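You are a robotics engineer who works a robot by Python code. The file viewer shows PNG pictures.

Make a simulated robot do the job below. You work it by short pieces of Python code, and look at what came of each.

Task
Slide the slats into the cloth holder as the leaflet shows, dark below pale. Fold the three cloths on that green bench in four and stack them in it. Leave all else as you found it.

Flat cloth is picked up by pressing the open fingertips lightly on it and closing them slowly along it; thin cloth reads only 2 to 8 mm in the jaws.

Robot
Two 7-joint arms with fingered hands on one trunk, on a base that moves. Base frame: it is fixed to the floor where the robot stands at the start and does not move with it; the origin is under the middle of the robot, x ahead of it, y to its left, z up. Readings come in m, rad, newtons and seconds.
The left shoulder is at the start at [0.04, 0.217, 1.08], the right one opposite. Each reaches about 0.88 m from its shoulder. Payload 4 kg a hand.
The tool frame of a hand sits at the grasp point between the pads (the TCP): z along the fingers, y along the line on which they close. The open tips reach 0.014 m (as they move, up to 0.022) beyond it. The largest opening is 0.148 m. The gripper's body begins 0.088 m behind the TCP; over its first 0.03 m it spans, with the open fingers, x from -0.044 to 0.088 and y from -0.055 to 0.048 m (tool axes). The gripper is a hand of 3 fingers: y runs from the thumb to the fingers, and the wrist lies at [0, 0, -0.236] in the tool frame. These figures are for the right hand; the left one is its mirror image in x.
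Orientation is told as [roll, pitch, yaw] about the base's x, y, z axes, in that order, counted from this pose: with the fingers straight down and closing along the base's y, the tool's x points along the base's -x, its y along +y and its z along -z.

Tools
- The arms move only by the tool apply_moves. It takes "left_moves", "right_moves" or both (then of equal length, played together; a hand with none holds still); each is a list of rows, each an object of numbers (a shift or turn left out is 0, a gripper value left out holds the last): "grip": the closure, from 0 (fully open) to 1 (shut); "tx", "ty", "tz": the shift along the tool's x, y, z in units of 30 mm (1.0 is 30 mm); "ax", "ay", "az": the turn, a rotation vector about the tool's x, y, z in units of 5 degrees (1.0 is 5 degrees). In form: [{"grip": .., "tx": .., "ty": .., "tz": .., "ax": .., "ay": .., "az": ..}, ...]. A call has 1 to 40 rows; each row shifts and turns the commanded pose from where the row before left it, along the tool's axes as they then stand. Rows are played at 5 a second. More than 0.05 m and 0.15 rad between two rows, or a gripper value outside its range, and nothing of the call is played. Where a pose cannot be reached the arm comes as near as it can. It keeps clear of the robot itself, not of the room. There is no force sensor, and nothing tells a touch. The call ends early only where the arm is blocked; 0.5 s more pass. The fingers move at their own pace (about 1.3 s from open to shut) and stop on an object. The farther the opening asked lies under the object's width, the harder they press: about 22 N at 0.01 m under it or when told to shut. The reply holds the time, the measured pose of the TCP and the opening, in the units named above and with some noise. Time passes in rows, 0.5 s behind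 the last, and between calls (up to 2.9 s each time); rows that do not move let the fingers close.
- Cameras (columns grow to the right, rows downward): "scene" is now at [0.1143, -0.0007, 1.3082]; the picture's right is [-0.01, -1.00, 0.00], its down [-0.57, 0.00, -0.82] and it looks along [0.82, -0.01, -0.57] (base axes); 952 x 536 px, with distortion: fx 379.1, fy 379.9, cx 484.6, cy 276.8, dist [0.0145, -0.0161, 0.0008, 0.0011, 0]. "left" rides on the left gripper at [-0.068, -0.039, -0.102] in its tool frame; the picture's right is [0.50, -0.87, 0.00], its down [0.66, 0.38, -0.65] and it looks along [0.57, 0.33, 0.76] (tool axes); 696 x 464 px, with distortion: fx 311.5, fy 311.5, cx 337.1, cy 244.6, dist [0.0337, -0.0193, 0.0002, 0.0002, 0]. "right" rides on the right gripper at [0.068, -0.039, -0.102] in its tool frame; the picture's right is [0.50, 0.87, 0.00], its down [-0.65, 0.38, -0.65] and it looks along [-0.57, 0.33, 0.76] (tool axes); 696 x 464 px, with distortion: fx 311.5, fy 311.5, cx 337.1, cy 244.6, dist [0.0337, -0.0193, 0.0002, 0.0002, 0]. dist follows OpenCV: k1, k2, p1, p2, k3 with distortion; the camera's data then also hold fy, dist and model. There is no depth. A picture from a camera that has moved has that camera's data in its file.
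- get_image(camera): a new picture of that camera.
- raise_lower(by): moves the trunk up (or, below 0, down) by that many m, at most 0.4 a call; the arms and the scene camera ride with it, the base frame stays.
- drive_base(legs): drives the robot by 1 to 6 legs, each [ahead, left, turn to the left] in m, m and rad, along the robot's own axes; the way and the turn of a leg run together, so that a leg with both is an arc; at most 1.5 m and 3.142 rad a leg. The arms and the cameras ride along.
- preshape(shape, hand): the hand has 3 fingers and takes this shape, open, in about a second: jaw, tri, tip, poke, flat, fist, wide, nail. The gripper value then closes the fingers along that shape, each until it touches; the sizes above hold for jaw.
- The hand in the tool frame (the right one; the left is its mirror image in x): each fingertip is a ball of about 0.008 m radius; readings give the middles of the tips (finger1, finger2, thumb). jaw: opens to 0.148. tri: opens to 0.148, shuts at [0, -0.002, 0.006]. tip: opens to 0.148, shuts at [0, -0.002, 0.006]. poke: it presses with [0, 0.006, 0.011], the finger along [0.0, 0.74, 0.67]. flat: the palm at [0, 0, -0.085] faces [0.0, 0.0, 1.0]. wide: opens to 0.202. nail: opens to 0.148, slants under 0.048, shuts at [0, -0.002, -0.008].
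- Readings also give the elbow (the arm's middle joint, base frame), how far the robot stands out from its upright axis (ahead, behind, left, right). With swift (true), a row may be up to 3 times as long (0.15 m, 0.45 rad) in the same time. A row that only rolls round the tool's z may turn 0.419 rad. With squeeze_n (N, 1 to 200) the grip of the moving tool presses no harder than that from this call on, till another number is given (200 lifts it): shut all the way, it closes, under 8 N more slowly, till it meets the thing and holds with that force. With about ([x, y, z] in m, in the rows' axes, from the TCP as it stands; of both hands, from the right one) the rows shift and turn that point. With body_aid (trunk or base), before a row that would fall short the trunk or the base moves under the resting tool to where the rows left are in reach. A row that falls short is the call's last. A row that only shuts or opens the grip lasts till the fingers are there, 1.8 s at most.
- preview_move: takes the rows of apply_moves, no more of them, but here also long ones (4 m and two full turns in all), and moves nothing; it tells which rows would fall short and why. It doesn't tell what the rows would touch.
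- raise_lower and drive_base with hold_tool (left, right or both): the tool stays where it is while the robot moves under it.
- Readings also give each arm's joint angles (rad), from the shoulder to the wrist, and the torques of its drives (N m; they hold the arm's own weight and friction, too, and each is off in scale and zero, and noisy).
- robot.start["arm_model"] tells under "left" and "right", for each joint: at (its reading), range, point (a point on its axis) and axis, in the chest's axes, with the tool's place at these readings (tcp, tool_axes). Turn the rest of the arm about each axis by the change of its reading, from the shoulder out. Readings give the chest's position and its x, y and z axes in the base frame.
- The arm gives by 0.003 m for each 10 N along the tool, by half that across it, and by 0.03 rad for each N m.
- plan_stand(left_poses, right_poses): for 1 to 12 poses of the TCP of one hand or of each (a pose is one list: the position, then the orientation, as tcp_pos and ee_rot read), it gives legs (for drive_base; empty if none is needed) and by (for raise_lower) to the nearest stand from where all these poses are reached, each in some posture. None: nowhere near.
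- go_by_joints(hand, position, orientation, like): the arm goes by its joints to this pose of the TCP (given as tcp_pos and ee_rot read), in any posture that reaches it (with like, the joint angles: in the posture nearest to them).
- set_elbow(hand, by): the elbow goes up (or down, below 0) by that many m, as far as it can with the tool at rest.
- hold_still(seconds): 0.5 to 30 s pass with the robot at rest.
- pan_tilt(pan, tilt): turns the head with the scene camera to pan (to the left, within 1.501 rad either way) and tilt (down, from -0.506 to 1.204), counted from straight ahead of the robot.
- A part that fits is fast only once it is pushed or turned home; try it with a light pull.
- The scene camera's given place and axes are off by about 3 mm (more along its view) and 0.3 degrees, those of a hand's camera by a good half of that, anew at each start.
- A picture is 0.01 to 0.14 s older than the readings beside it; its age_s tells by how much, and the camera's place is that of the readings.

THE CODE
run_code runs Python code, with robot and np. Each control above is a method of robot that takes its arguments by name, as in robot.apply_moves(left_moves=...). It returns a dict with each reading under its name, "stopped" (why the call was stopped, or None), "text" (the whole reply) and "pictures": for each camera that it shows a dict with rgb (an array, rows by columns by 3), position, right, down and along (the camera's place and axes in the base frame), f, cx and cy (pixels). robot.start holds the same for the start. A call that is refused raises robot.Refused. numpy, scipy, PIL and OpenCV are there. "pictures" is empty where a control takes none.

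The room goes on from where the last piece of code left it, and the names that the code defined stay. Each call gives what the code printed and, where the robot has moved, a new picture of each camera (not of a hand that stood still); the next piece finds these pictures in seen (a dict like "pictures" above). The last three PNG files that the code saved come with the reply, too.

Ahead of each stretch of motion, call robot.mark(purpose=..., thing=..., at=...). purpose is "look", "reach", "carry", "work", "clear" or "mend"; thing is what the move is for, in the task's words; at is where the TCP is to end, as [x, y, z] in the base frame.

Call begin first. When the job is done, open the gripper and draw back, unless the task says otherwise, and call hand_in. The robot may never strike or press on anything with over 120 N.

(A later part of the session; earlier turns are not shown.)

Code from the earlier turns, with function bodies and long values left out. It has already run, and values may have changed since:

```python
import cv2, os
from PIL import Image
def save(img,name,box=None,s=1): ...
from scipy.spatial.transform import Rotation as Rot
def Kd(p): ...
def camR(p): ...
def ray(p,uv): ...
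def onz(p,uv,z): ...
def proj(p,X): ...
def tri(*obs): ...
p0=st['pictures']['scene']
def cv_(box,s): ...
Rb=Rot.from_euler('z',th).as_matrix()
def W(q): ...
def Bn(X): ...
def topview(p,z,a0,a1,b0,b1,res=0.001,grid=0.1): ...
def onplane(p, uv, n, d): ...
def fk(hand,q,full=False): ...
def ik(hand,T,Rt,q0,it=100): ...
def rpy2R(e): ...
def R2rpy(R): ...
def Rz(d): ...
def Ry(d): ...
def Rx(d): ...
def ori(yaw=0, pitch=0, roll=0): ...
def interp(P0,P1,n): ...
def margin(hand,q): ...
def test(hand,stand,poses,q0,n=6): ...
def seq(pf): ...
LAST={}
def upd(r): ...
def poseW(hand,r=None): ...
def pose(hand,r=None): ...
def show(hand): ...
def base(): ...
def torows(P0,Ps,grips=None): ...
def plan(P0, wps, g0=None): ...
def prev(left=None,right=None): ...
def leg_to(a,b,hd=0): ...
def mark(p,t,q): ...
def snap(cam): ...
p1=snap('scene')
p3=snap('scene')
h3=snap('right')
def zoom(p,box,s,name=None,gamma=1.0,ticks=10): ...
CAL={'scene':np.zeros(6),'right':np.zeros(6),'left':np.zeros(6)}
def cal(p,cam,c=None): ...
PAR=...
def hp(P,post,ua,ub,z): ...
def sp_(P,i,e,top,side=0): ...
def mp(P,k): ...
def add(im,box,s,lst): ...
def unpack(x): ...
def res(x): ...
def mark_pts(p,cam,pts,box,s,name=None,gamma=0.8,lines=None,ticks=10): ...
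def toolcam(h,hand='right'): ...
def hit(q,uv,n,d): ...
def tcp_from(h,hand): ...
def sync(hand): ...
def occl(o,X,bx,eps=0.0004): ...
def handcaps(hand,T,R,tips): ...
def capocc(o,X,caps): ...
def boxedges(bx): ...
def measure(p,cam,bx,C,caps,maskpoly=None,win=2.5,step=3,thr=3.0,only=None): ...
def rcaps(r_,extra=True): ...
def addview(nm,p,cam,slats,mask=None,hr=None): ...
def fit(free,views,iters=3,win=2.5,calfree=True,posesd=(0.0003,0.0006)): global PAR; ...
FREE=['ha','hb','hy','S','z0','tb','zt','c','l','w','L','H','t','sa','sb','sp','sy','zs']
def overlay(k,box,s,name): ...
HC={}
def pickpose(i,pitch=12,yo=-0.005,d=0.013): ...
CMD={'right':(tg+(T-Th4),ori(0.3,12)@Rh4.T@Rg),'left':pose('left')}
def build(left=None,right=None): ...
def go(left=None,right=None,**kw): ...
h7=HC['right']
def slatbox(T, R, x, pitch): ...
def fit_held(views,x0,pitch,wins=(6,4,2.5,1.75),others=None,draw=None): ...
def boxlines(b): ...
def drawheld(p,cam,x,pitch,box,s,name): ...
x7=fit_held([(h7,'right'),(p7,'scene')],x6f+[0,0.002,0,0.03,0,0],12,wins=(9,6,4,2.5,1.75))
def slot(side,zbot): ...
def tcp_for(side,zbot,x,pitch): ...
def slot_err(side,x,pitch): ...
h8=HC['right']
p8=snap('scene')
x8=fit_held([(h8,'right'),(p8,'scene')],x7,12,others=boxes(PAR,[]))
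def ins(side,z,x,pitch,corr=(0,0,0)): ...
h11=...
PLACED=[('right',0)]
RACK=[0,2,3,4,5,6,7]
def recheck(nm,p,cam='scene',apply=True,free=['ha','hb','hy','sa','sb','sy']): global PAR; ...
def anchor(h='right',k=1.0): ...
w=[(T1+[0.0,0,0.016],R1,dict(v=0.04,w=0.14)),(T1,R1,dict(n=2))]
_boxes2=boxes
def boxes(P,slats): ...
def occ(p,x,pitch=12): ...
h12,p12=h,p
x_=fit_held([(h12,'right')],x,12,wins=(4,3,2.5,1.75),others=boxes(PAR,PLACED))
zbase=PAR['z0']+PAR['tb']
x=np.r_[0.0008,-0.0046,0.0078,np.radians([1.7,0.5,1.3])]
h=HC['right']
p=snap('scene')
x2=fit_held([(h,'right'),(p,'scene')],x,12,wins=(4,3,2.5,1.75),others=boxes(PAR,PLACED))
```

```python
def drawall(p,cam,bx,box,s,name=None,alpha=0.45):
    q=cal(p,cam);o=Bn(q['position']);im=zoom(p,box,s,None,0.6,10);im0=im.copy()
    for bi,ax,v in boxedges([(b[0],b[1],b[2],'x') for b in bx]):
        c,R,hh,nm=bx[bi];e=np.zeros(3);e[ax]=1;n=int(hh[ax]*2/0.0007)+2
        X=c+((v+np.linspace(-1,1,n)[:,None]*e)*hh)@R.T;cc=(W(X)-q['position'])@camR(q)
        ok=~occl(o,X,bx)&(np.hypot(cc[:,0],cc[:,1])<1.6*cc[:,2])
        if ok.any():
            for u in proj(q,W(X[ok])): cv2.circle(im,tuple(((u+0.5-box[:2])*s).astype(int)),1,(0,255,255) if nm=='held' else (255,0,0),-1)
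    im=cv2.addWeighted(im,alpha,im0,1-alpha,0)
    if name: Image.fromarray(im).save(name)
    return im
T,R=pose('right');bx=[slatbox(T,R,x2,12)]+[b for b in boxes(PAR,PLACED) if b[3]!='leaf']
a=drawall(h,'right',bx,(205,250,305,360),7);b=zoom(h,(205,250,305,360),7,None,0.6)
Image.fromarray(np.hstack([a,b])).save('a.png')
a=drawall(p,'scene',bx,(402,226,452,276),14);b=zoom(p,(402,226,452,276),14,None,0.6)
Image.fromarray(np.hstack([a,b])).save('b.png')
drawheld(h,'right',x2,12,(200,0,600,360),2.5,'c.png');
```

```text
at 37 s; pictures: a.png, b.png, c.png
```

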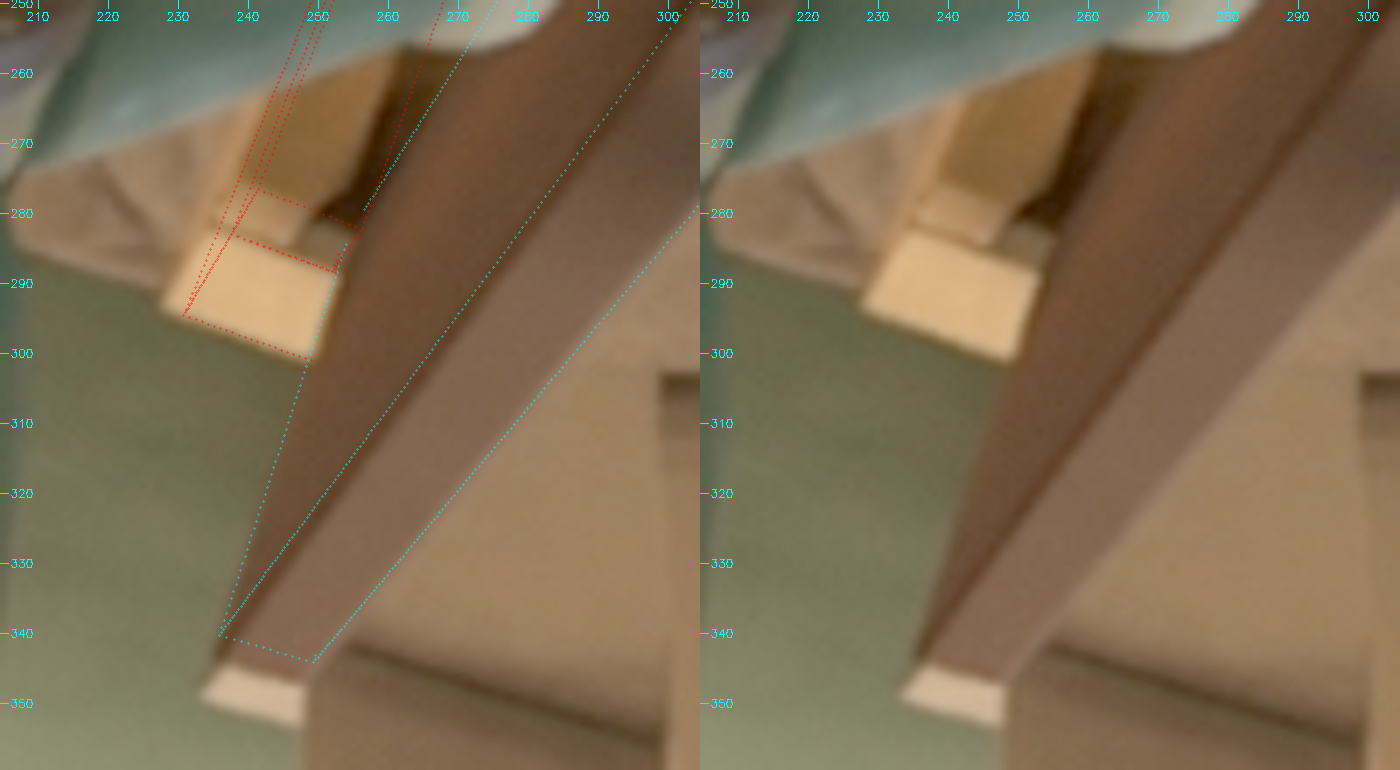

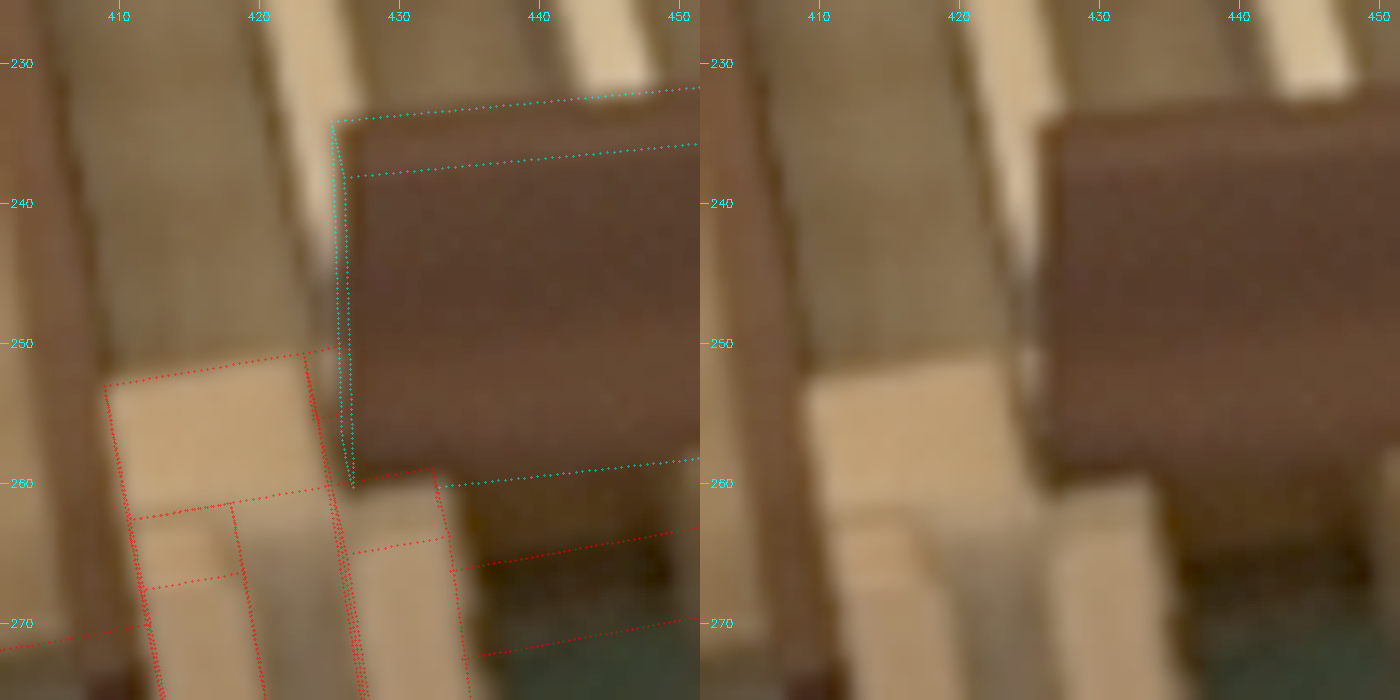

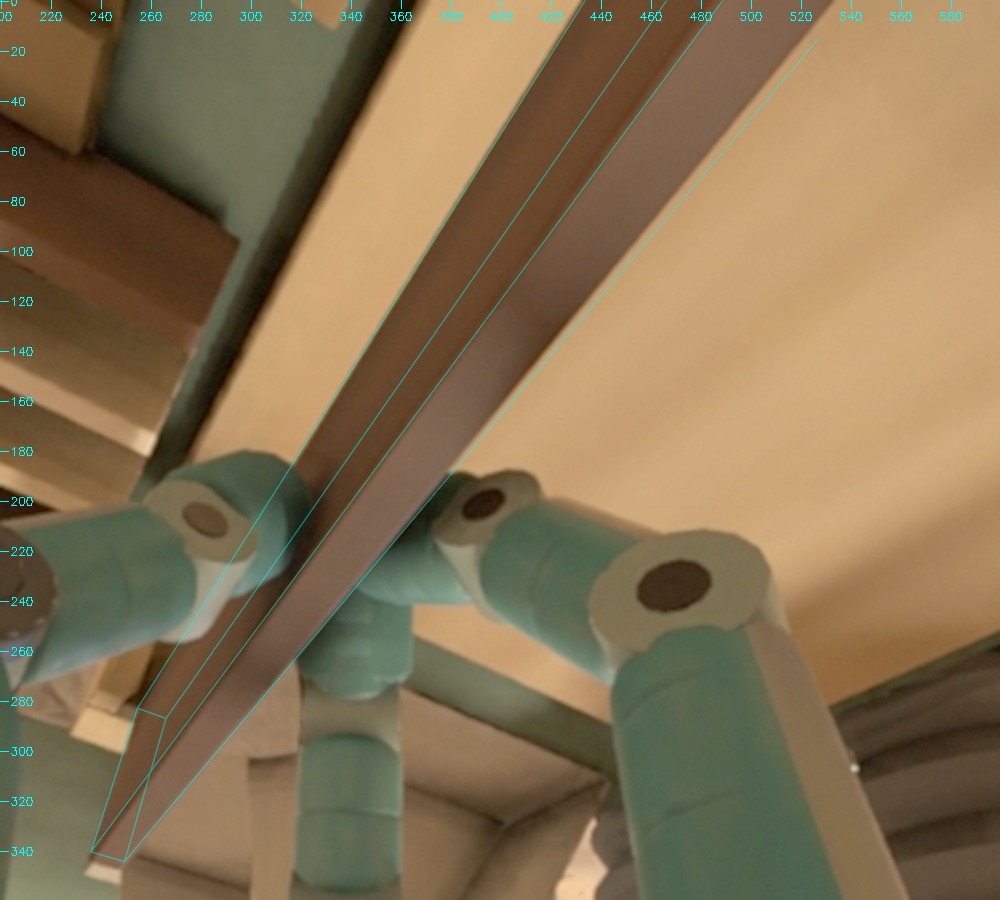

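```python
h13,p13=h,p
bx=[b for b in boxes(PAR,PLACED+RACK) if b[3]!='leaf']
T,R=pose('right',h12['read']);a=drawall(h12,'right',bx+[slatbox(T,R,x,12)],(205,240,305,350),7)
T,R=pose('right',h13['read']);bx2=bx+[slatbox(T,R,x2,12)]
Image.fromarray(np.hstack([a,zoom(h12,(205,240,305,350),7,None,0.6)])).save('a.png')
drawall(h13,'right',bx2,(0,0,696,360),2.2,'b.png',0.7)
a=drawall(p13,'scene',bx2,(400,215,600,320),7,'c.png',0.6)
recheck('p13',p13,apply=False,free=['ha','hb','hy'])
```

```text
shift mm/mrad {'ha': np.float64(0.2), 'hb': np.float64(0.2), 'hy': np.float64(0.2)}
at 37 s; pictures: a.png, b.png, c.png
```

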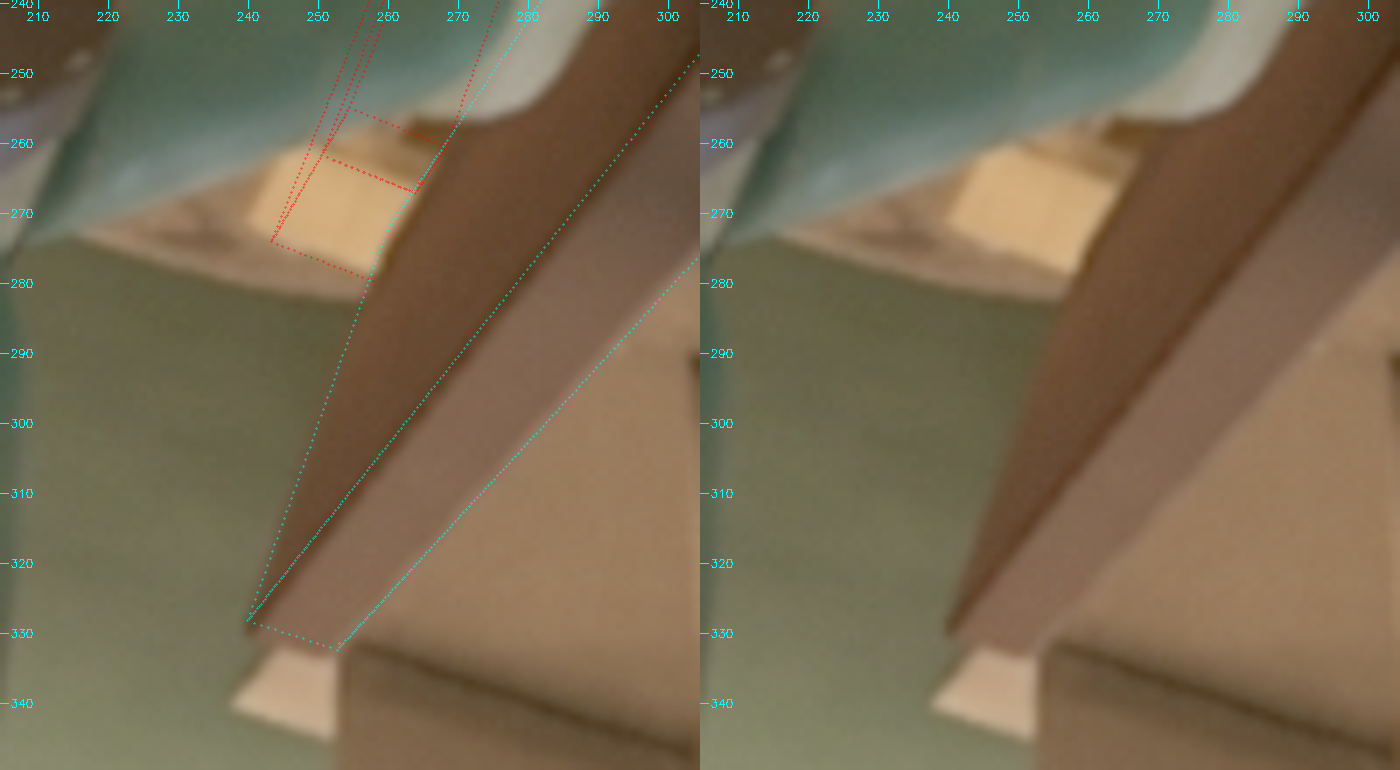

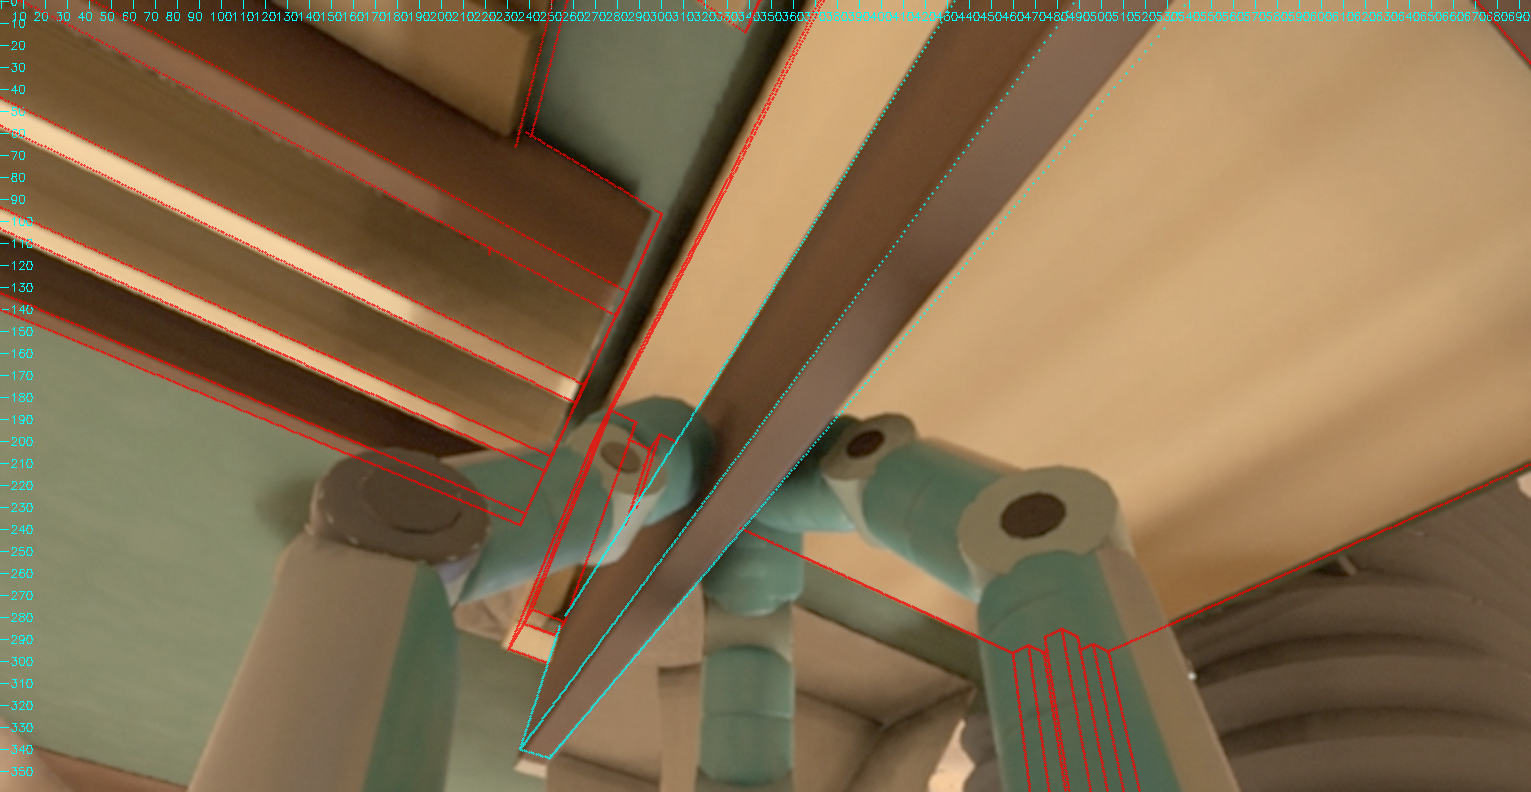

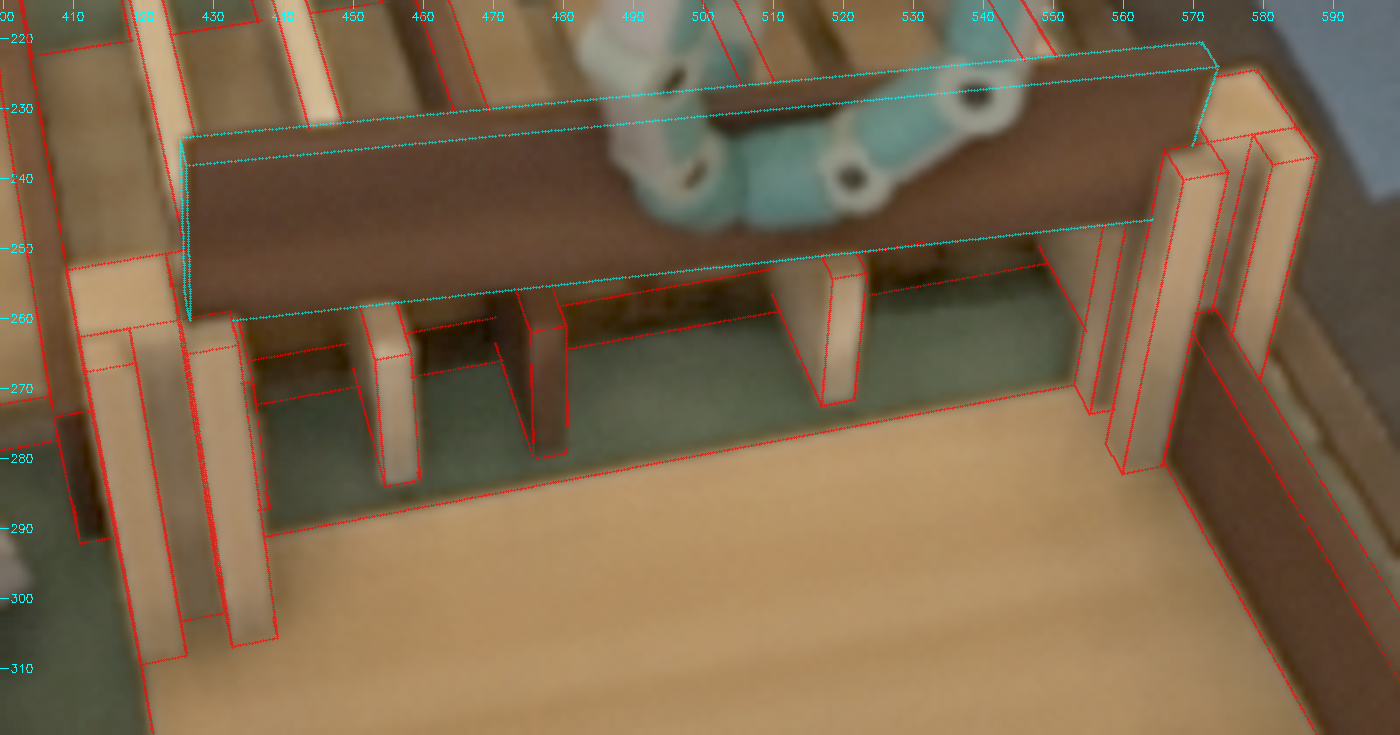

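```python
addview('h13',h13,'right',RACK+PLACED+[occ(h13,x2)])
def fit2(free,views,wins,**kw):
    global measure
    _m=measure
    for w_ in wins:
        def measure(p,cam,bx,C,caps,maskpoly=None,win=2.5,**k): return _m(p,cam,bx,C,caps,maskpoly,w_ if cam!='scene' else 2.0,**k)
        try: MS=fit(free,views,1,**kw)
        finally: measure=_m
    return MS
import io,contextlib
# seed: explicit points of the turned views
PAR0=dict(PAR);CAL0={k:v.copy() for k,v in CAL.items()}
d=np.array([0.00125,0.00125,0])   # scene shift that leaves the yaw-0 views unchanged if the camera moves with it
for sgn in (1,-1):
    dd=np.array([0.00125,sgn*0.00125,0]);Rc=Rb.T@camR(h3)
    c2=CAL0['right'].copy();c2[:3]+=Rc.T@dd;P2=dict(PAR0);P2['ha']+=dd[0];P2['hb']+=dd[1]
    print(sgn,proj(cal(h13,'right',c2),W(hp(P2,'BL',0,0,P2['zt']))),proj(cal(h12,'right',c2),W(hp(P2,'BL',0,0,P2['zt']))))
print(proj(cal(h13,'right'),W(hp(PAR,'BL',0,0,PAR['zt']))),'seen 227.7,293.3 / 240,271.5')
```

```text
1 [227.6649 293.1327] [240.3946 272.6607]
-1 [231.6665 292.9546] [244.222  272.4041]
[230.7477 294.5547] seen 227.7,293.3 / 240,271.5
at 37 s; pictures: none, as the robot has not moved
```

```python
dd=np.array([0.00125,0.00125,0]);CAL['right'][:3]+=(Rb.T@camR(h3)).T@dd;CAL['scene'][:3]+=(Rb.T@camR(p3)).T@dd
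PAR['ha']+=dd[0];PAR['hb']+=dd[1];PAR['sa']+=dd[0];PAR['sb']+=dd[1]
VS=['p0','h0','pR','p3','h3','p4','h4','h12','h7','h8','h11','h13']
MS=fit2(FREE,VS,(3,2.5,2.0))
x=fit_held([(h12,'right'),(p12,'scene')],x,12,wins=(5,4,3,2.5,1.75),others=boxes(PAR,PLACED))
x2=fit_held([(h13,'right'),(p13,'scene')],x2,12,wins=(5,4,3,2.5,1.75),others=boxes(PAR,PLACED))
E=slot_err('back',x2,12)
x8=fit_held([(h8,'right'),(p8,'scene')],x8,12,wins=(5,4,3,2.5,1.75),others=boxes(PAR,[]))
T,R=pose('right');bx=[slatbox(T,R,x2,12)]+[b for b in boxes(PAR,PLACED+RACK) if b[3]!='leaf']
drawall(h13,'right',bx,(205,250,305,360),7,'a.png')
drawall(h13,'right',bx,(0,0,696,360),2.2,'b.png',0.7);
```

```text
{'ha': (0.1675, 0.0002), 'hb': (0.1713, 0.0002), 'hy': (0.0058, 0.0006), 'S': (0.1379, 0.0001), 'z0': (0.8011, 0.0011), 'tb': (0.0118, 0.0002), 'zt': (0.9081, 0.0011), 'c': (0.0214, 0.0001), 'l': (0.0107, 0.0001), 'w': (0.0107, 0.0001), 'L': (0.2267, 0.0003), 'H': (0.0441, 0.0001), 't': (0.0088, 0.0), 'sa': (0.4322, 0.0003), 'sb': (0.1827, 0.0003), 'sp': (0.038, 0.0), 'sy': (0.0053, 0.0007), 'zs': (0.8082, 0.0011)}
{'scene': array([-0.0024, -0.0028,  0.0015,  0.0006, -0.0033, -0.0011]), 'right': array([ 0.0014, -0.0011,  0.0005,  0.0001,  0.0013, -0.005 ]), 'left': array([0., 0., 0., 0., 0., 0.])}
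p0 589 0.14 [ 0.0001 -0.0002  0.0002  0.0004  0.0003  0.0001]
h0 373 0.17 [-0.0002 -0.0003 -0.0002  0.0004 -0.0003  0.0003]
pR 505 0.14 [-0.0002  0.     -0.0001 -0.0002 -0.0004 -0.0002]
p3 816 0.13 [ 0.0001  0.0001 -0.     -0.0001  0.0001  0.0001]
h3 1162 0.14 [-0.0002  0.0002 -0.0003 -0.0005 -0.0001 -0.0005]
p4 930 0.12 [ 0.      0.0001 -0.     -0.0001 -0.      0.    ]
h4 314 0.17 [ 0.     -0.0003 -0.      0.0002  0.0001 -0.0006]
h12 339 0.17 [ 0.0003  0.0008 -0.     -0.0009  0.0005  0.0007]
h7 341 0.14 [-0.0001  0.0002 -0.0002 -0.0002 -0.0001  0.0002]
h8 283 0.15 [ 0.0006 -0.0002  0.0003 -0.0001  0.0008 -0.0012]
h11 335 0.23 [-0.0001 -0.0003  0.0007  0.0009 -0.0005  0.0003]
h13 303 0.22 [-0.0002 -0.0002 -0.0003  0.0002 -0.0004  0.0006]
{'ha': (0.1675, 0.0002), 'hb': (0.1713, 0.0002), 'hy': (0.0057, 0.0006), 'S': (0.1379, 0.0001), 'z0': (0.8011, 0.0011), 'tb': (0.0118, 0.0002), 'zt': (0.908, 0.0011), 'c': (0.0214, 0.0001), 'l': (0.0107, 0.0001), 'w': (0.0108, 0.0001), 'L': (0.2267, 0.0003), 'H': (0.0441, 0.0001), 't': (0.0088, 0.0), 'sa': (0.4322, 0.0003), 'sb': (0.1827, 0.0003), 'sp': (0.038, 0.0), 'sy': (0.0052, 0.0007), 'zs': (0.8081, 0.0011)}
{'scene': array([-0.0024, -0.0028,  0.0015,  0.0006, -0.0033, -0.001 ]), 'right': array([ 0.0013, -0.0012,  0.0006,  0.0001,  0.0013, -0.005 ]), 'left': array([0., 0., 0., 0., 0., 0.])}
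p0 595 0.15 [ 0.0001 -0.0002  0.0002  0.0004  0.0003  0.0001]
h0 421 0.16 [-0.0002 -0.0003 -0.0002  0.0004 -0.0002  0.0003]
pR 507 0.15 [-0.0002  0.     -0.0001 -0.0003 -0.0004 -0.0002]
p3 814 0.13 [ 0.0001  0.0001 -0.     -0.0001  0.0001  0.0001]
h3 1186 0.14 [-0.0002  0.0002 -0.0003 -0.0005 -0.0001 -0.0005]
p4 930 0.12 [ 0.      0.0001 -0.     -0.0001 -0.      0.0001]
h4 316 0.17 [ 0.     -0.0003 -0.      0.0002  0.0001 -0.0006]
h12 325 0.15 [ 0.0003  0.0008 -0.     -0.0009  0.0005  0.0008]
h7 341 0.14 [-0.0001  0.0002 -0.0002 -0.0001 -0.0001  0.0002]
h8 283 0.16 [ 0.0005 -0.0001  0.0004 -0.0002  0.0008 -0.0013]
h11 348 0.23 [-0.     -0.0003  0.0007  0.0009 -0.0005  0.0003]
h13 305 0.2 [-0.0002 -0.0002 -0.0003  0.0002 -0.0004  0.0006]
{'ha': (0.1675, 0.0002), 'hb': (0.1713, 0.0002), 'hy': (0.0056, 0.0006), 'S': (0.1379, 0.0001), 'z0': (0.8011, 0.0011), 'tb': (0.0117, 0.0002), 'zt': (0.9079, 0.0011), 'c': (0.0214, 0.0001), 'l': (0.0107, 0.0001), 'w': (0.0108, 0.0001), 'L': (0.2267, 0.0003), 'H': (0.0441, 0.0001), 't': (0.0088, 0.0), 'sa': (0.4323, 0.0003), 'sb': (0.1827, 0.0003), 'sp': (0.038, 0.0), 'sy': (0.0052, 0.0007), 'zs': (0.808, 0.0011)}
{'scene': array([-0.0025, -0.0028,  0.0015,  0.0005, -0.0033, -0.0011]), 'right': array([ 0.0013, -0.0013,  0.0007,  0.0001,  0.0012, -0.0051]), 'left': array([0., 0., 0., 0., 0., 0.])}
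p0 597 0.15 [ 0.0001 -0.0003  0.0002  0.0004  0.0003  0.0001]
h0 446 0.16 [-0.0002 -0.0003 -0.0002  0.0004 -0.0003  0.0004]
pR 507 0.15 [-0.0002 -0.     -0.0002 -0.0003 -0.0003 -0.0002]
p3 814 0.13 [ 0.0001  0.0001  0.     -0.0001  0.      0.0001]
h3 1183 0.14 [-0.0002  0.0002 -0.0003 -0.0005 -0.0001 -0.0004]
p4 929 0.12 [ 0.      0.0001 -0.     -0.0001 -0.      0.0001]
h4 314 0.17 [ 0.     -0.0003 -0.      0.0002  0.0001 -0.0005]
h12 291 0.14 [ 0.0003  0.0006  0.0002 -0.0008  0.0003  0.0002]
h7 337 0.14 [-0.0001  0.0003 -0.0003 -0.0002 -0.0001  0.0002]
h8 289 0.15 [ 0.0005 -0.0001  0.0003 -0.0002  0.0008 -0.0013]
h11 334 0.22 [-0.0001 -0.0003  0.0007  0.0009 -0.0003  0.0005]
h13 289 0.2 [-0.0001 -0.0002 -0.0003  0.0002 -0.0003  0.0007]
held mm [ 1.9 -4.1  8.1] deg [2.46 0.49 1.53] sd [0.2 0.1 0.1] [0.12 0.11 0.04] [(78, np.float64(0.18)), (103, np.float64(0.21))]
held mm [ 0.3 -4.2  8.6] deg [ 1.68 -4.29  1.48] sd [0.3 0.1 0.1] [0.12 0.11 0.04] [(83, np.float64(0.14)), (93, np.float64(0.31))]
bottom ends err mm (along,across,height over post): [[2.1, 0.6, -22.1], [1.2, 1.8, -1.7]] rot [-0.08 -5.15  0.3 ]
held mm [ 2.9 -3.7  6.6] deg [2.43 0.22 0.78] sd [0.2 0.1 0.1] [0.11 0.11 0.03] [(101, np.float64(0.13)), (81, np.float64(0.18))]
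at 37 s; pictures: a.png, b.png
```

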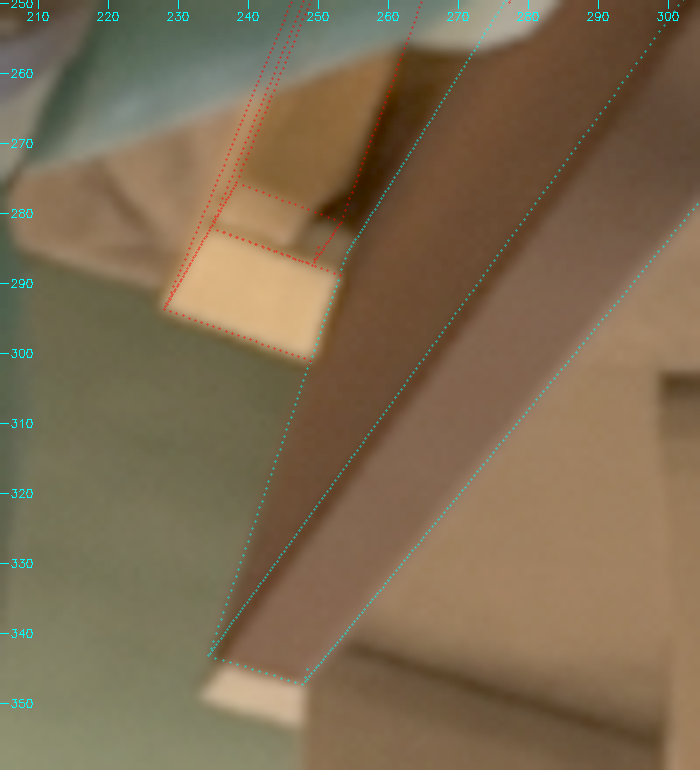

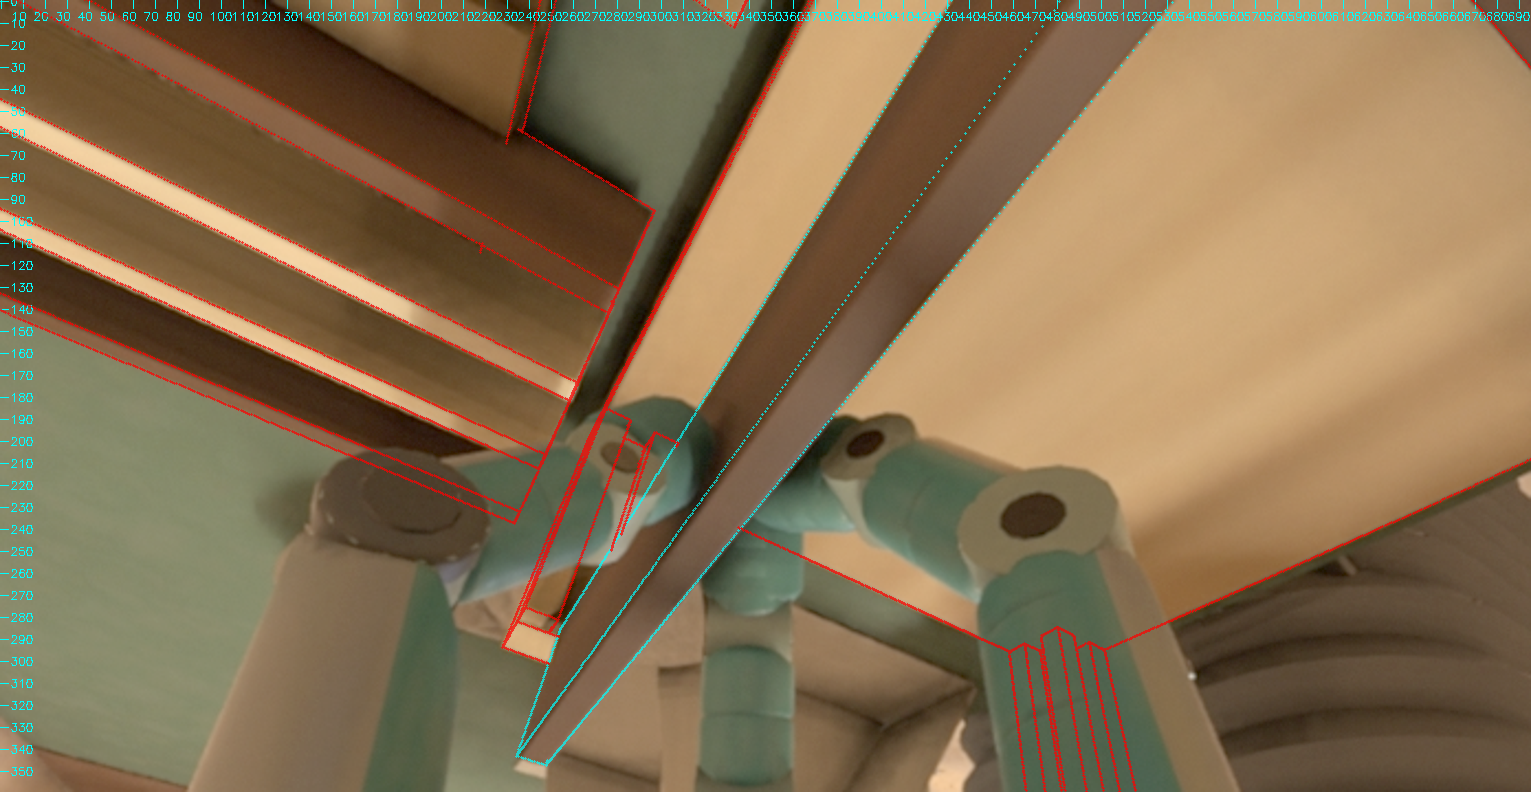

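```python
zbase=PAR['z0']+PAR['tb']
anchor(k=0.8)
mark("mend","dark slat",tcp_for('back',PAR['zt']-0.016,x2,12)[0])
Tc,Rc=CMD['right']
T2,R2=ins('back',PAR['zt']-0.016,x2,12);print(T2-Tc,np.degrees(R2rpy(R2)))
go(right=[(Tc+[0.0013,-0.001,0.001],Rz(-0.3)@Rc,dict(n=2)),(T2,R2,dict(n=4))])
h=HC['right'];p=snap('scene');print(LAST['right_fingertips'])
x3=fit_held([(h,'right'),(p,'scene')],x2,12,wins=(6,4,3,2.5,1.75),others=boxes(PAR,PLACED))
slot_err('back',x3,12)
drawheld(p,'scene',x3,12,(400,170,610,300),6,'b.png');
```

```text
[ 0.0012  0.0015 -0.0038] [-1.7456 -7.7299 89.144 ]
right [0.2848 0.1707 0.9249] [-1.94 -7.68 89.31] gap 0.0122 q [ 1.72  0.63 -1.53  1.68 -2.    1.87  0.47]
   err mm [-0.6 -0.4 -2.5] deg [-0.06 -0.2   0.14]
[[0.0074, 0.0056, 0.0016], [-0.004, 0.0063, 0.004], [-0.0003, -0.0126, 0.0053]]
held mm [ 1.4 -4.5  9.6] deg [ 2.41 -1.34  1.44] sd [0.3 0.1 0.1] [0.12 0.11 0.04] [(77, np.float64(0.19)), (97, np.float64(0.28))]
bottom ends err mm (along,across,height over post): [[-1.4, 0.6, -11.5], [-1.7, 0.8, -23.4]] rot [0.57 2.99 0.02]
at 39 s; pictures: scene, right, b.png
```

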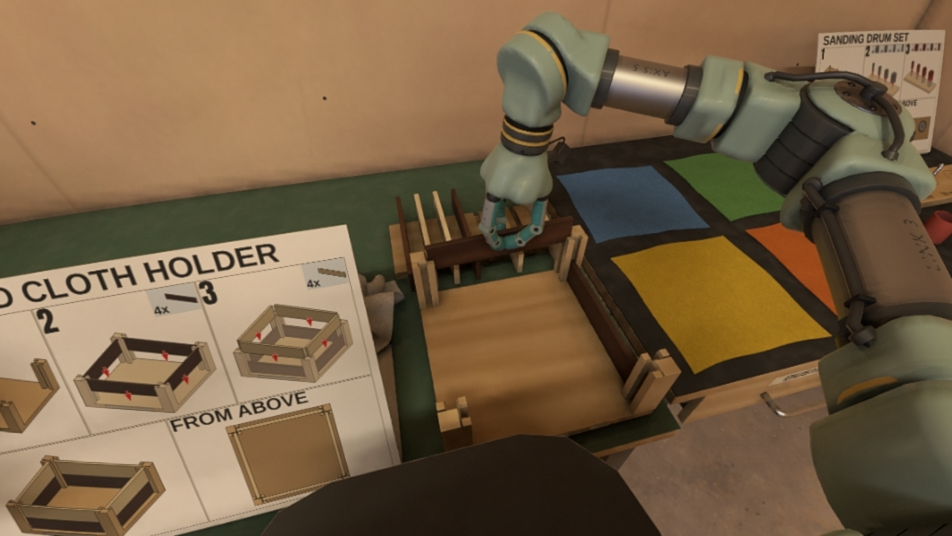

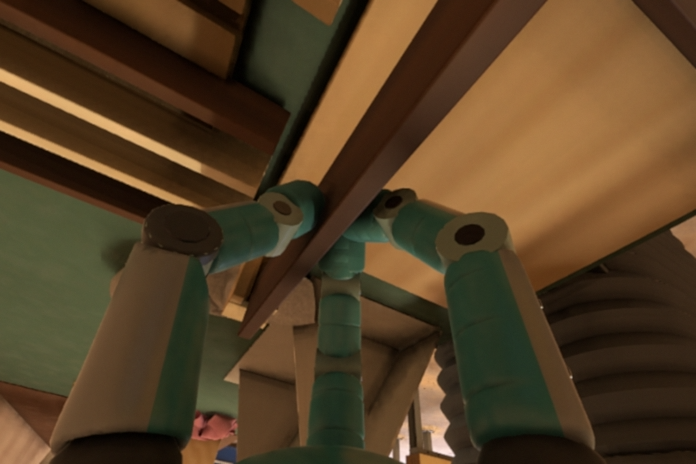

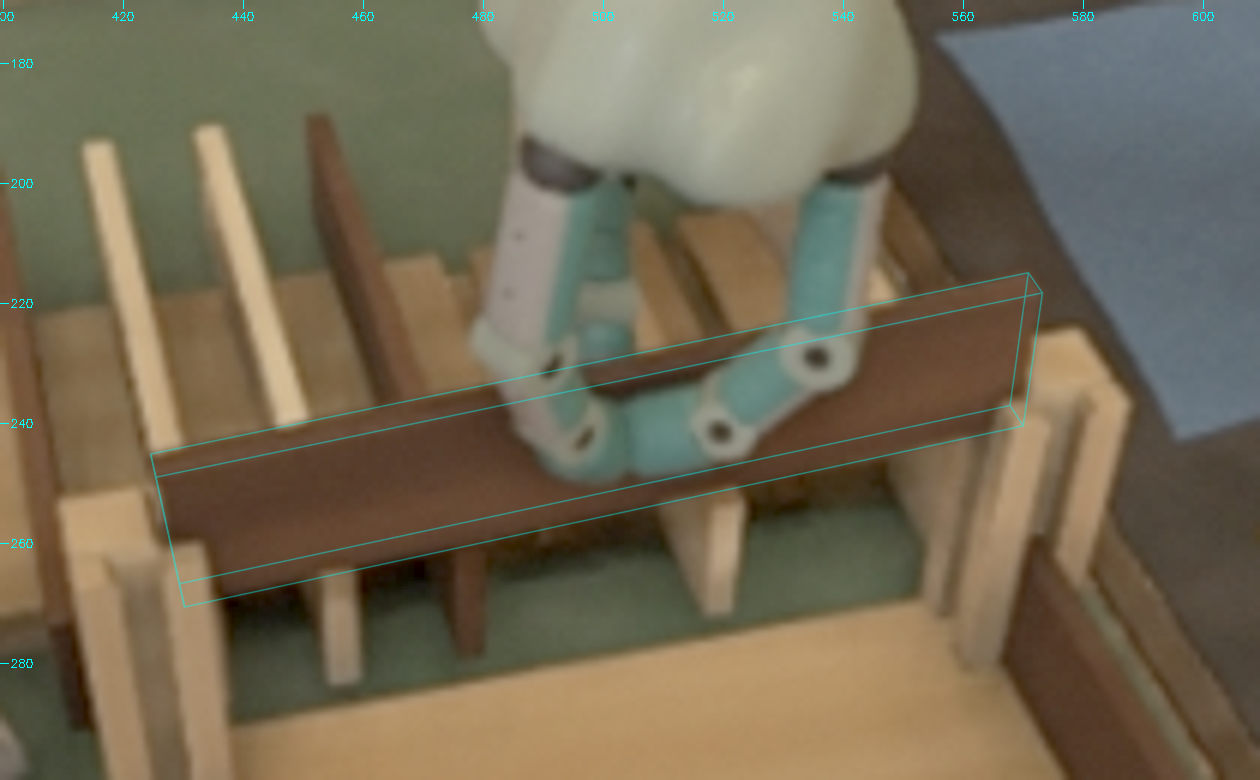

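```python
def finish(side,lev,x,pitch=12,thing='dark slat',cr=(0,0,0)):
    zb_=zbase+lev*PAR['H'];Tb,Rb_=ins(side,zb_,x,pitch,cr)
    mark("work",thing,Tb)
    Tc=CMD['right'][0]
    go(right=[([Tb[0],Tb[1],Tc[2]-0.012],Rb_,dict(n=2)),(Tb+[0,0,0.007],Rb_,dict(v=0.02)),(Tb-[0,0,0.001],Rb_,dict(n=2))])
    h=HC['right'];p=snap('scene')
    xx=fit_held([(h,'right'),(p,'scene')],x,pitch,others=boxes(PAR,PLACED))
    E=slot_err(side,xx,pitch);o=E[:,2]+PAR['zt']-zb_;print('over seat',o)
    return Tb,abs(o).max()<0.006
def release_to(Tb,i,thing,nxt,pitch=12,via=None):
    mark("clear",thing,Tb+[0,0,0.09])
    go(right=[(None,None,dict(n=1,g=0.815))])
    T,Rg=pickpose(i,pitch);mark("reach",nxt,T)
    zt_=max(Tb[2]+0.04,0.895)
    w=[([Tb[0],Tb[1],zt_],None,dict(n=2))]+(via or [])+[(T+[0,0,0.04],Rg,dict(v=0.04,w=0.14))]
    r=prev(right=w)
    if 'every row' in r['text']: go(right=w)
    return T,Rg
anchor(k=0.6)
Tb,ok=finish('back',0,x3)
if ok:
    PLACED.append(('back',0))
    T,Rg=release_to(Tb,7,'dark slat','dark slat',14,via=[([0.33,0.20,0.945],ori(60,13),dict(v=0.04,w=0.14)),([0.41,0.30,0.93],ori(10,14),dict(v=0.04,w=0.14))])
```

```text
right [0.2845 0.1695 0.8488] [ -2.61 -10.42  89.47] gap 0.0123 q [ 1.53  0.67 -1.5   1.72 -2.08  1.73  0.53]
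   err mm [-0.7 -0.9  2.6] deg [-0.26 -0.13  0.07]
held mm [-0.4 -4.7  9.4] deg [ 2.55 -1.52  1.45] sd [1.4 0.1 0.2] [0.16 0.13 0.06] [(77, np.float64(0.15)), (83, np.float64(0.24))]
bottom ends err mm (along,across,height over post): [[-2.7, 0.4, -93.5], [-2.7, 0.8, -93.7]] rot [0.   0.07 0.09]
over seat [0.0016 0.0014]
right [0.2838 0.1709 0.8466] [ -2.53 -10.74  89.43] gap 0.0269 q [ 1.52  0.67 -1.49  1.73 -2.08  1.72  0.53]
   err mm [-1.3  0.5  0.4] deg [ 0.06 -0.06  0.04]
15 rows: every row is in reach
right fingertips at the last pose, as now bent (base frame): [[0.957, -0.144, 0.876], [0.986, -0.163, 0.885], [0.954, -0.18, 0.88]]
right [0.4276 0.3209 0.8835] [ -0.27 -13.88   0.34] gap 0.0272 q [ 1.58  0.02 -1.44  0.9  -2.41  1.84  1.85]
   err mm [-2.5  0.3 -1.4] deg [-0.26  0.12 -0.02]
at 46 s; pictures: scene, right
```

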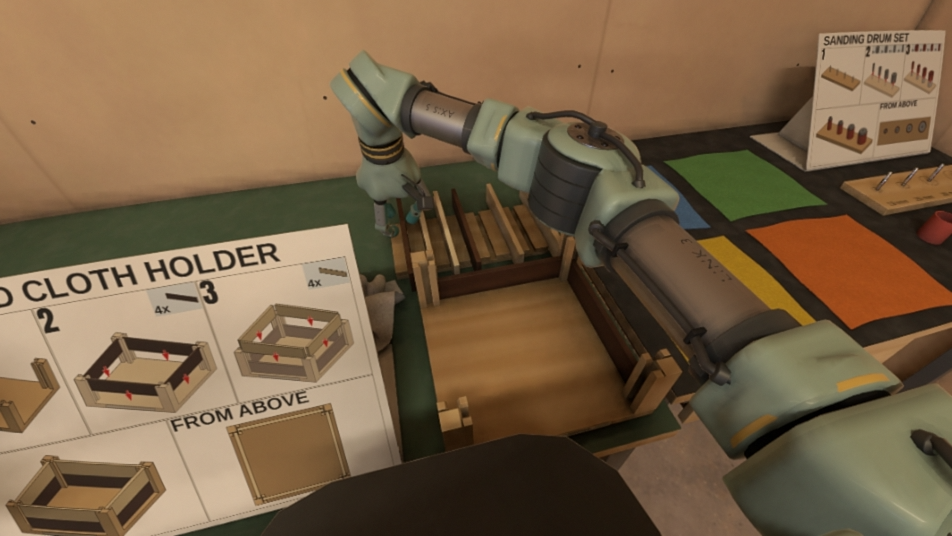

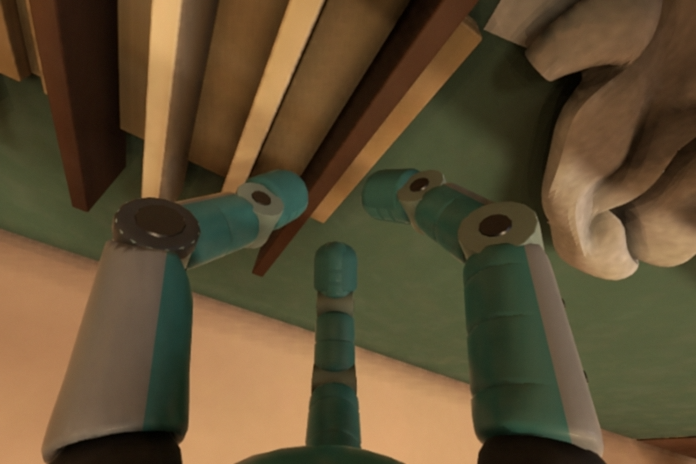

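```python
def grab(i,T,Rg,side,thing,pitch=12,lift=None):
    anchor(k=0.7)
    go(right=[(T,Rg,dict(n=3)),(None,None,dict(n=1,g=1.0))])
    mark("carry",thing,tcp_for(side,zbase,x8,pitch)[0])
    go(right=[(T+[0,0,0.02],None,dict(n=2)),(T+(lift if lift is not None else [0,0,0.125]),None,dict(n=3))])
    RACK.remove(i)
    h=HC['right'];p=snap('scene');print(LAST['right_fingertips'])
    x=fit_held([(h,'right'),(p,'scene')],x8+[0,0,0.001,0,0,0],pitch,wins=(9,6,4,2.5,1.75))
    drawheld(h,'right',x,pitch,(220,0,600,345),2,'a.png')
    return x
x=grab(7,T,Rg,'left','dark slat',14)
q3=cal(p3,'scene');q0=cal(p0,'scene');q1=cal(p1,'scene')
zoom(p3,(330,210,420,480),3,'b.png');
X,e=tri((q3,(346.5,224.5)),(q0,(479.5,179)),(q1,(480+941/2.5-0.5,180+303/2.5-0.5)));print(Bn(X),e)
X,e=tri((q0,(439.5,334.5)),(q1,(480+596/2.5-0.5,180+692/2.5-0.5)));print(Bn(onz(q0,(439.5,334.5),0.803)),Bn(onz(q1,(480+596/2.5-0.5,180+692/2.5-0.5),0.803)))
print(Bn(onz(q1,(480+272/2.5-0.5,180+348/2.5-0.5),0.803)),onplane(q1,(480+448/2.5-0.5,180+89/2.5-0.5),[0,0,1],1.064))
```

```text
right [0.4311 0.3188 0.8456] [ -0.3  -13.82   0.44] gap 0.0121 q [ 1.52  0.02 -1.44  0.89 -2.43  1.78  1.88]
   err mm [ 1.  -1.8  0.7] deg [-0.29  0.18  0.07]
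right [0.4322 0.3188 0.9705] [ -0.23 -13.95   0.4 ] gap 0.0124 q [ 1.74 -0.03 -1.46  0.76 -2.33  1.94  1.71]
   err mm [ 2.1 -1.8  0.5] deg [-0.23  0.05  0.05]
[[0.0043, 0.0068, 0.0031], [-0.0059, 0.0061, 0.0018], [-0.0007, -0.013, 0.0049]]
held mm [ 0.8 -4.6  8. ] deg [ 2.54  0.56 -0.11] sd [1.1 0.1 0.2] [0.13 0.14 0.06] [(94, np.float64(0.13)), (110, np.float64(0.11))]
[0.1798 0.3612 1.0654] [array([-0.2,  1. ]), array([ 0.4, -0.2]), array([-0.1, -0.3])]
[0.0332 0.3609 0.803 ] [0.0326 0.3599 0.803 ]
[0.0298 0.7811 0.803 ] [0.1789 0.7837 1.064 ]
at 50 s; pictures: scene, right, a.png, b.png
```

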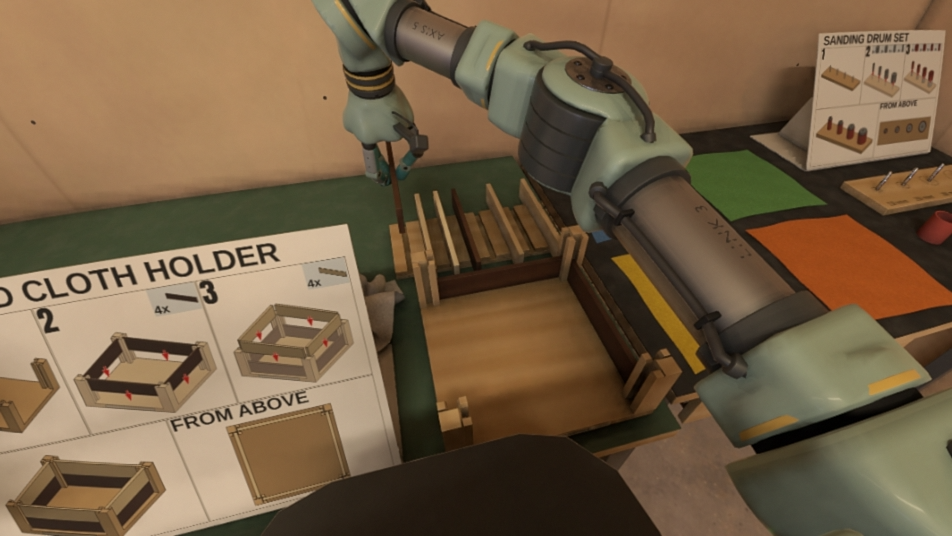

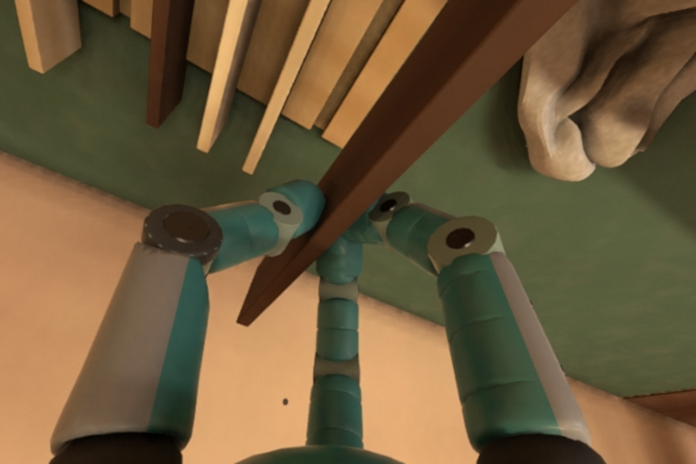

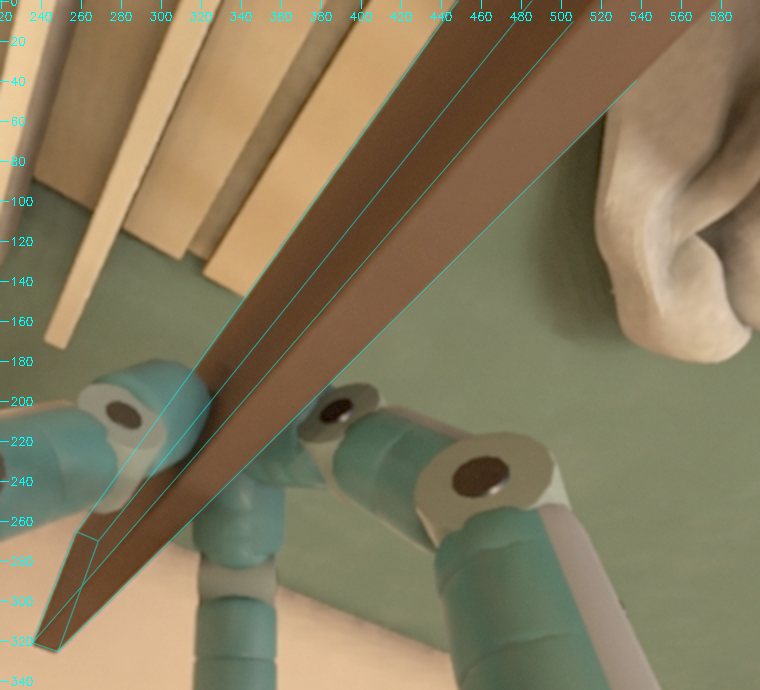

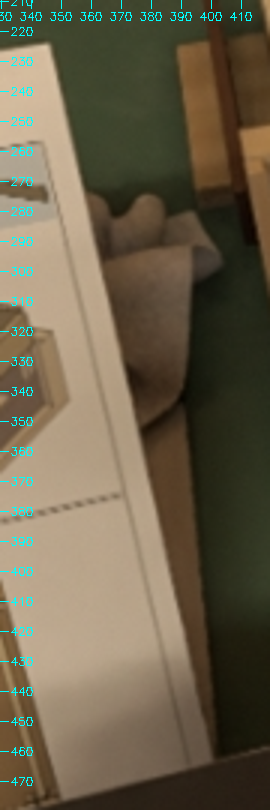

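```python
LEAN=[0.]
def tcp_for(side,zbot,x,pitch):
    top,Rs=slot(side,zbot);bot=top-[0,0,PAR['H']];Rs=Rs@Rx(LEAN[0]);top=bot+Rs[:,2]*PAR['H']
    Rl=Rs@Rot.from_rotvec(x[3:]).as_matrix().T
    return top-Rl@x[:3],Rl@ori(0,pitch)
LEAN[0]=1.0
def hover(side,x,pitch,via=None,box=(380,170,700,460)):
    T1,R1=tcp_for(side,PAR['zt']+0.008,x,pitch)
    w=(via or [])+[(T1+[0.0,0,0.014],R1,dict(v=0.04,w=0.14)),(T1,R1,dict(n=2))]
    r=prev(right=w)
    if 'every row' not in r['text']: return None
    go(right=w)
    h=HC['right'];p=snap('scene')
    x=fit_held([(h,'right'),(p,'scene')],x,pitch,others=boxes(PAR,PLACED))
    slot_err(side,x,pitch)
    T,R=pose('right');bx=[slatbox(T,R,x,pitch)]+[b for b in boxes(PAR,PLACED+RACK) if b[3]!='leaf']
    drawall(h,'right',bx,(190,180,400,370),4,'a.png');drawall(p,'scene',bx,box,4,'b.png',0.35)
    return x
T1,R1=tcp_for('left',PAR['zt']+0.008,x,14)
x=hover('left',x,14,via=[([0.32,0.292,0.97],R1,dict(v=0.04))])
```

```text
9 rows: every row is in reach
right fingertips at the last pose, as now bent (base frame): [[0.73, -0.034, 0.949], [0.739, -0.039, 0.953], [0.725, -0.052, 0.949]]
right [0.1673 0.2971 0.9524] [ -1.62 -14.56   0.87] gap 0.0124 q [ 1.69  0.28 -1.34  2.12 -2.42  2.31  2.54]
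   err mm [1.2 0.4 0.6] deg [-0.03 -0.01  0.04]
held mm [ 0.8 -3.9  6.9] deg [-0.87  0.68 -0.13] sd [0.6 0.1 0.3] [0.13 0.13 0.06] [(92, np.float64(0.14)), (40, np.float64(0.27))]
bottom ends err mm (along,across,height over post): [[1.1, -1.5, 7.7], [1.1, -1.5, 7.3]] rot [-2.44  0.11  0.  ]
at 53 s; pictures: scene, right, a.png, b.png
```

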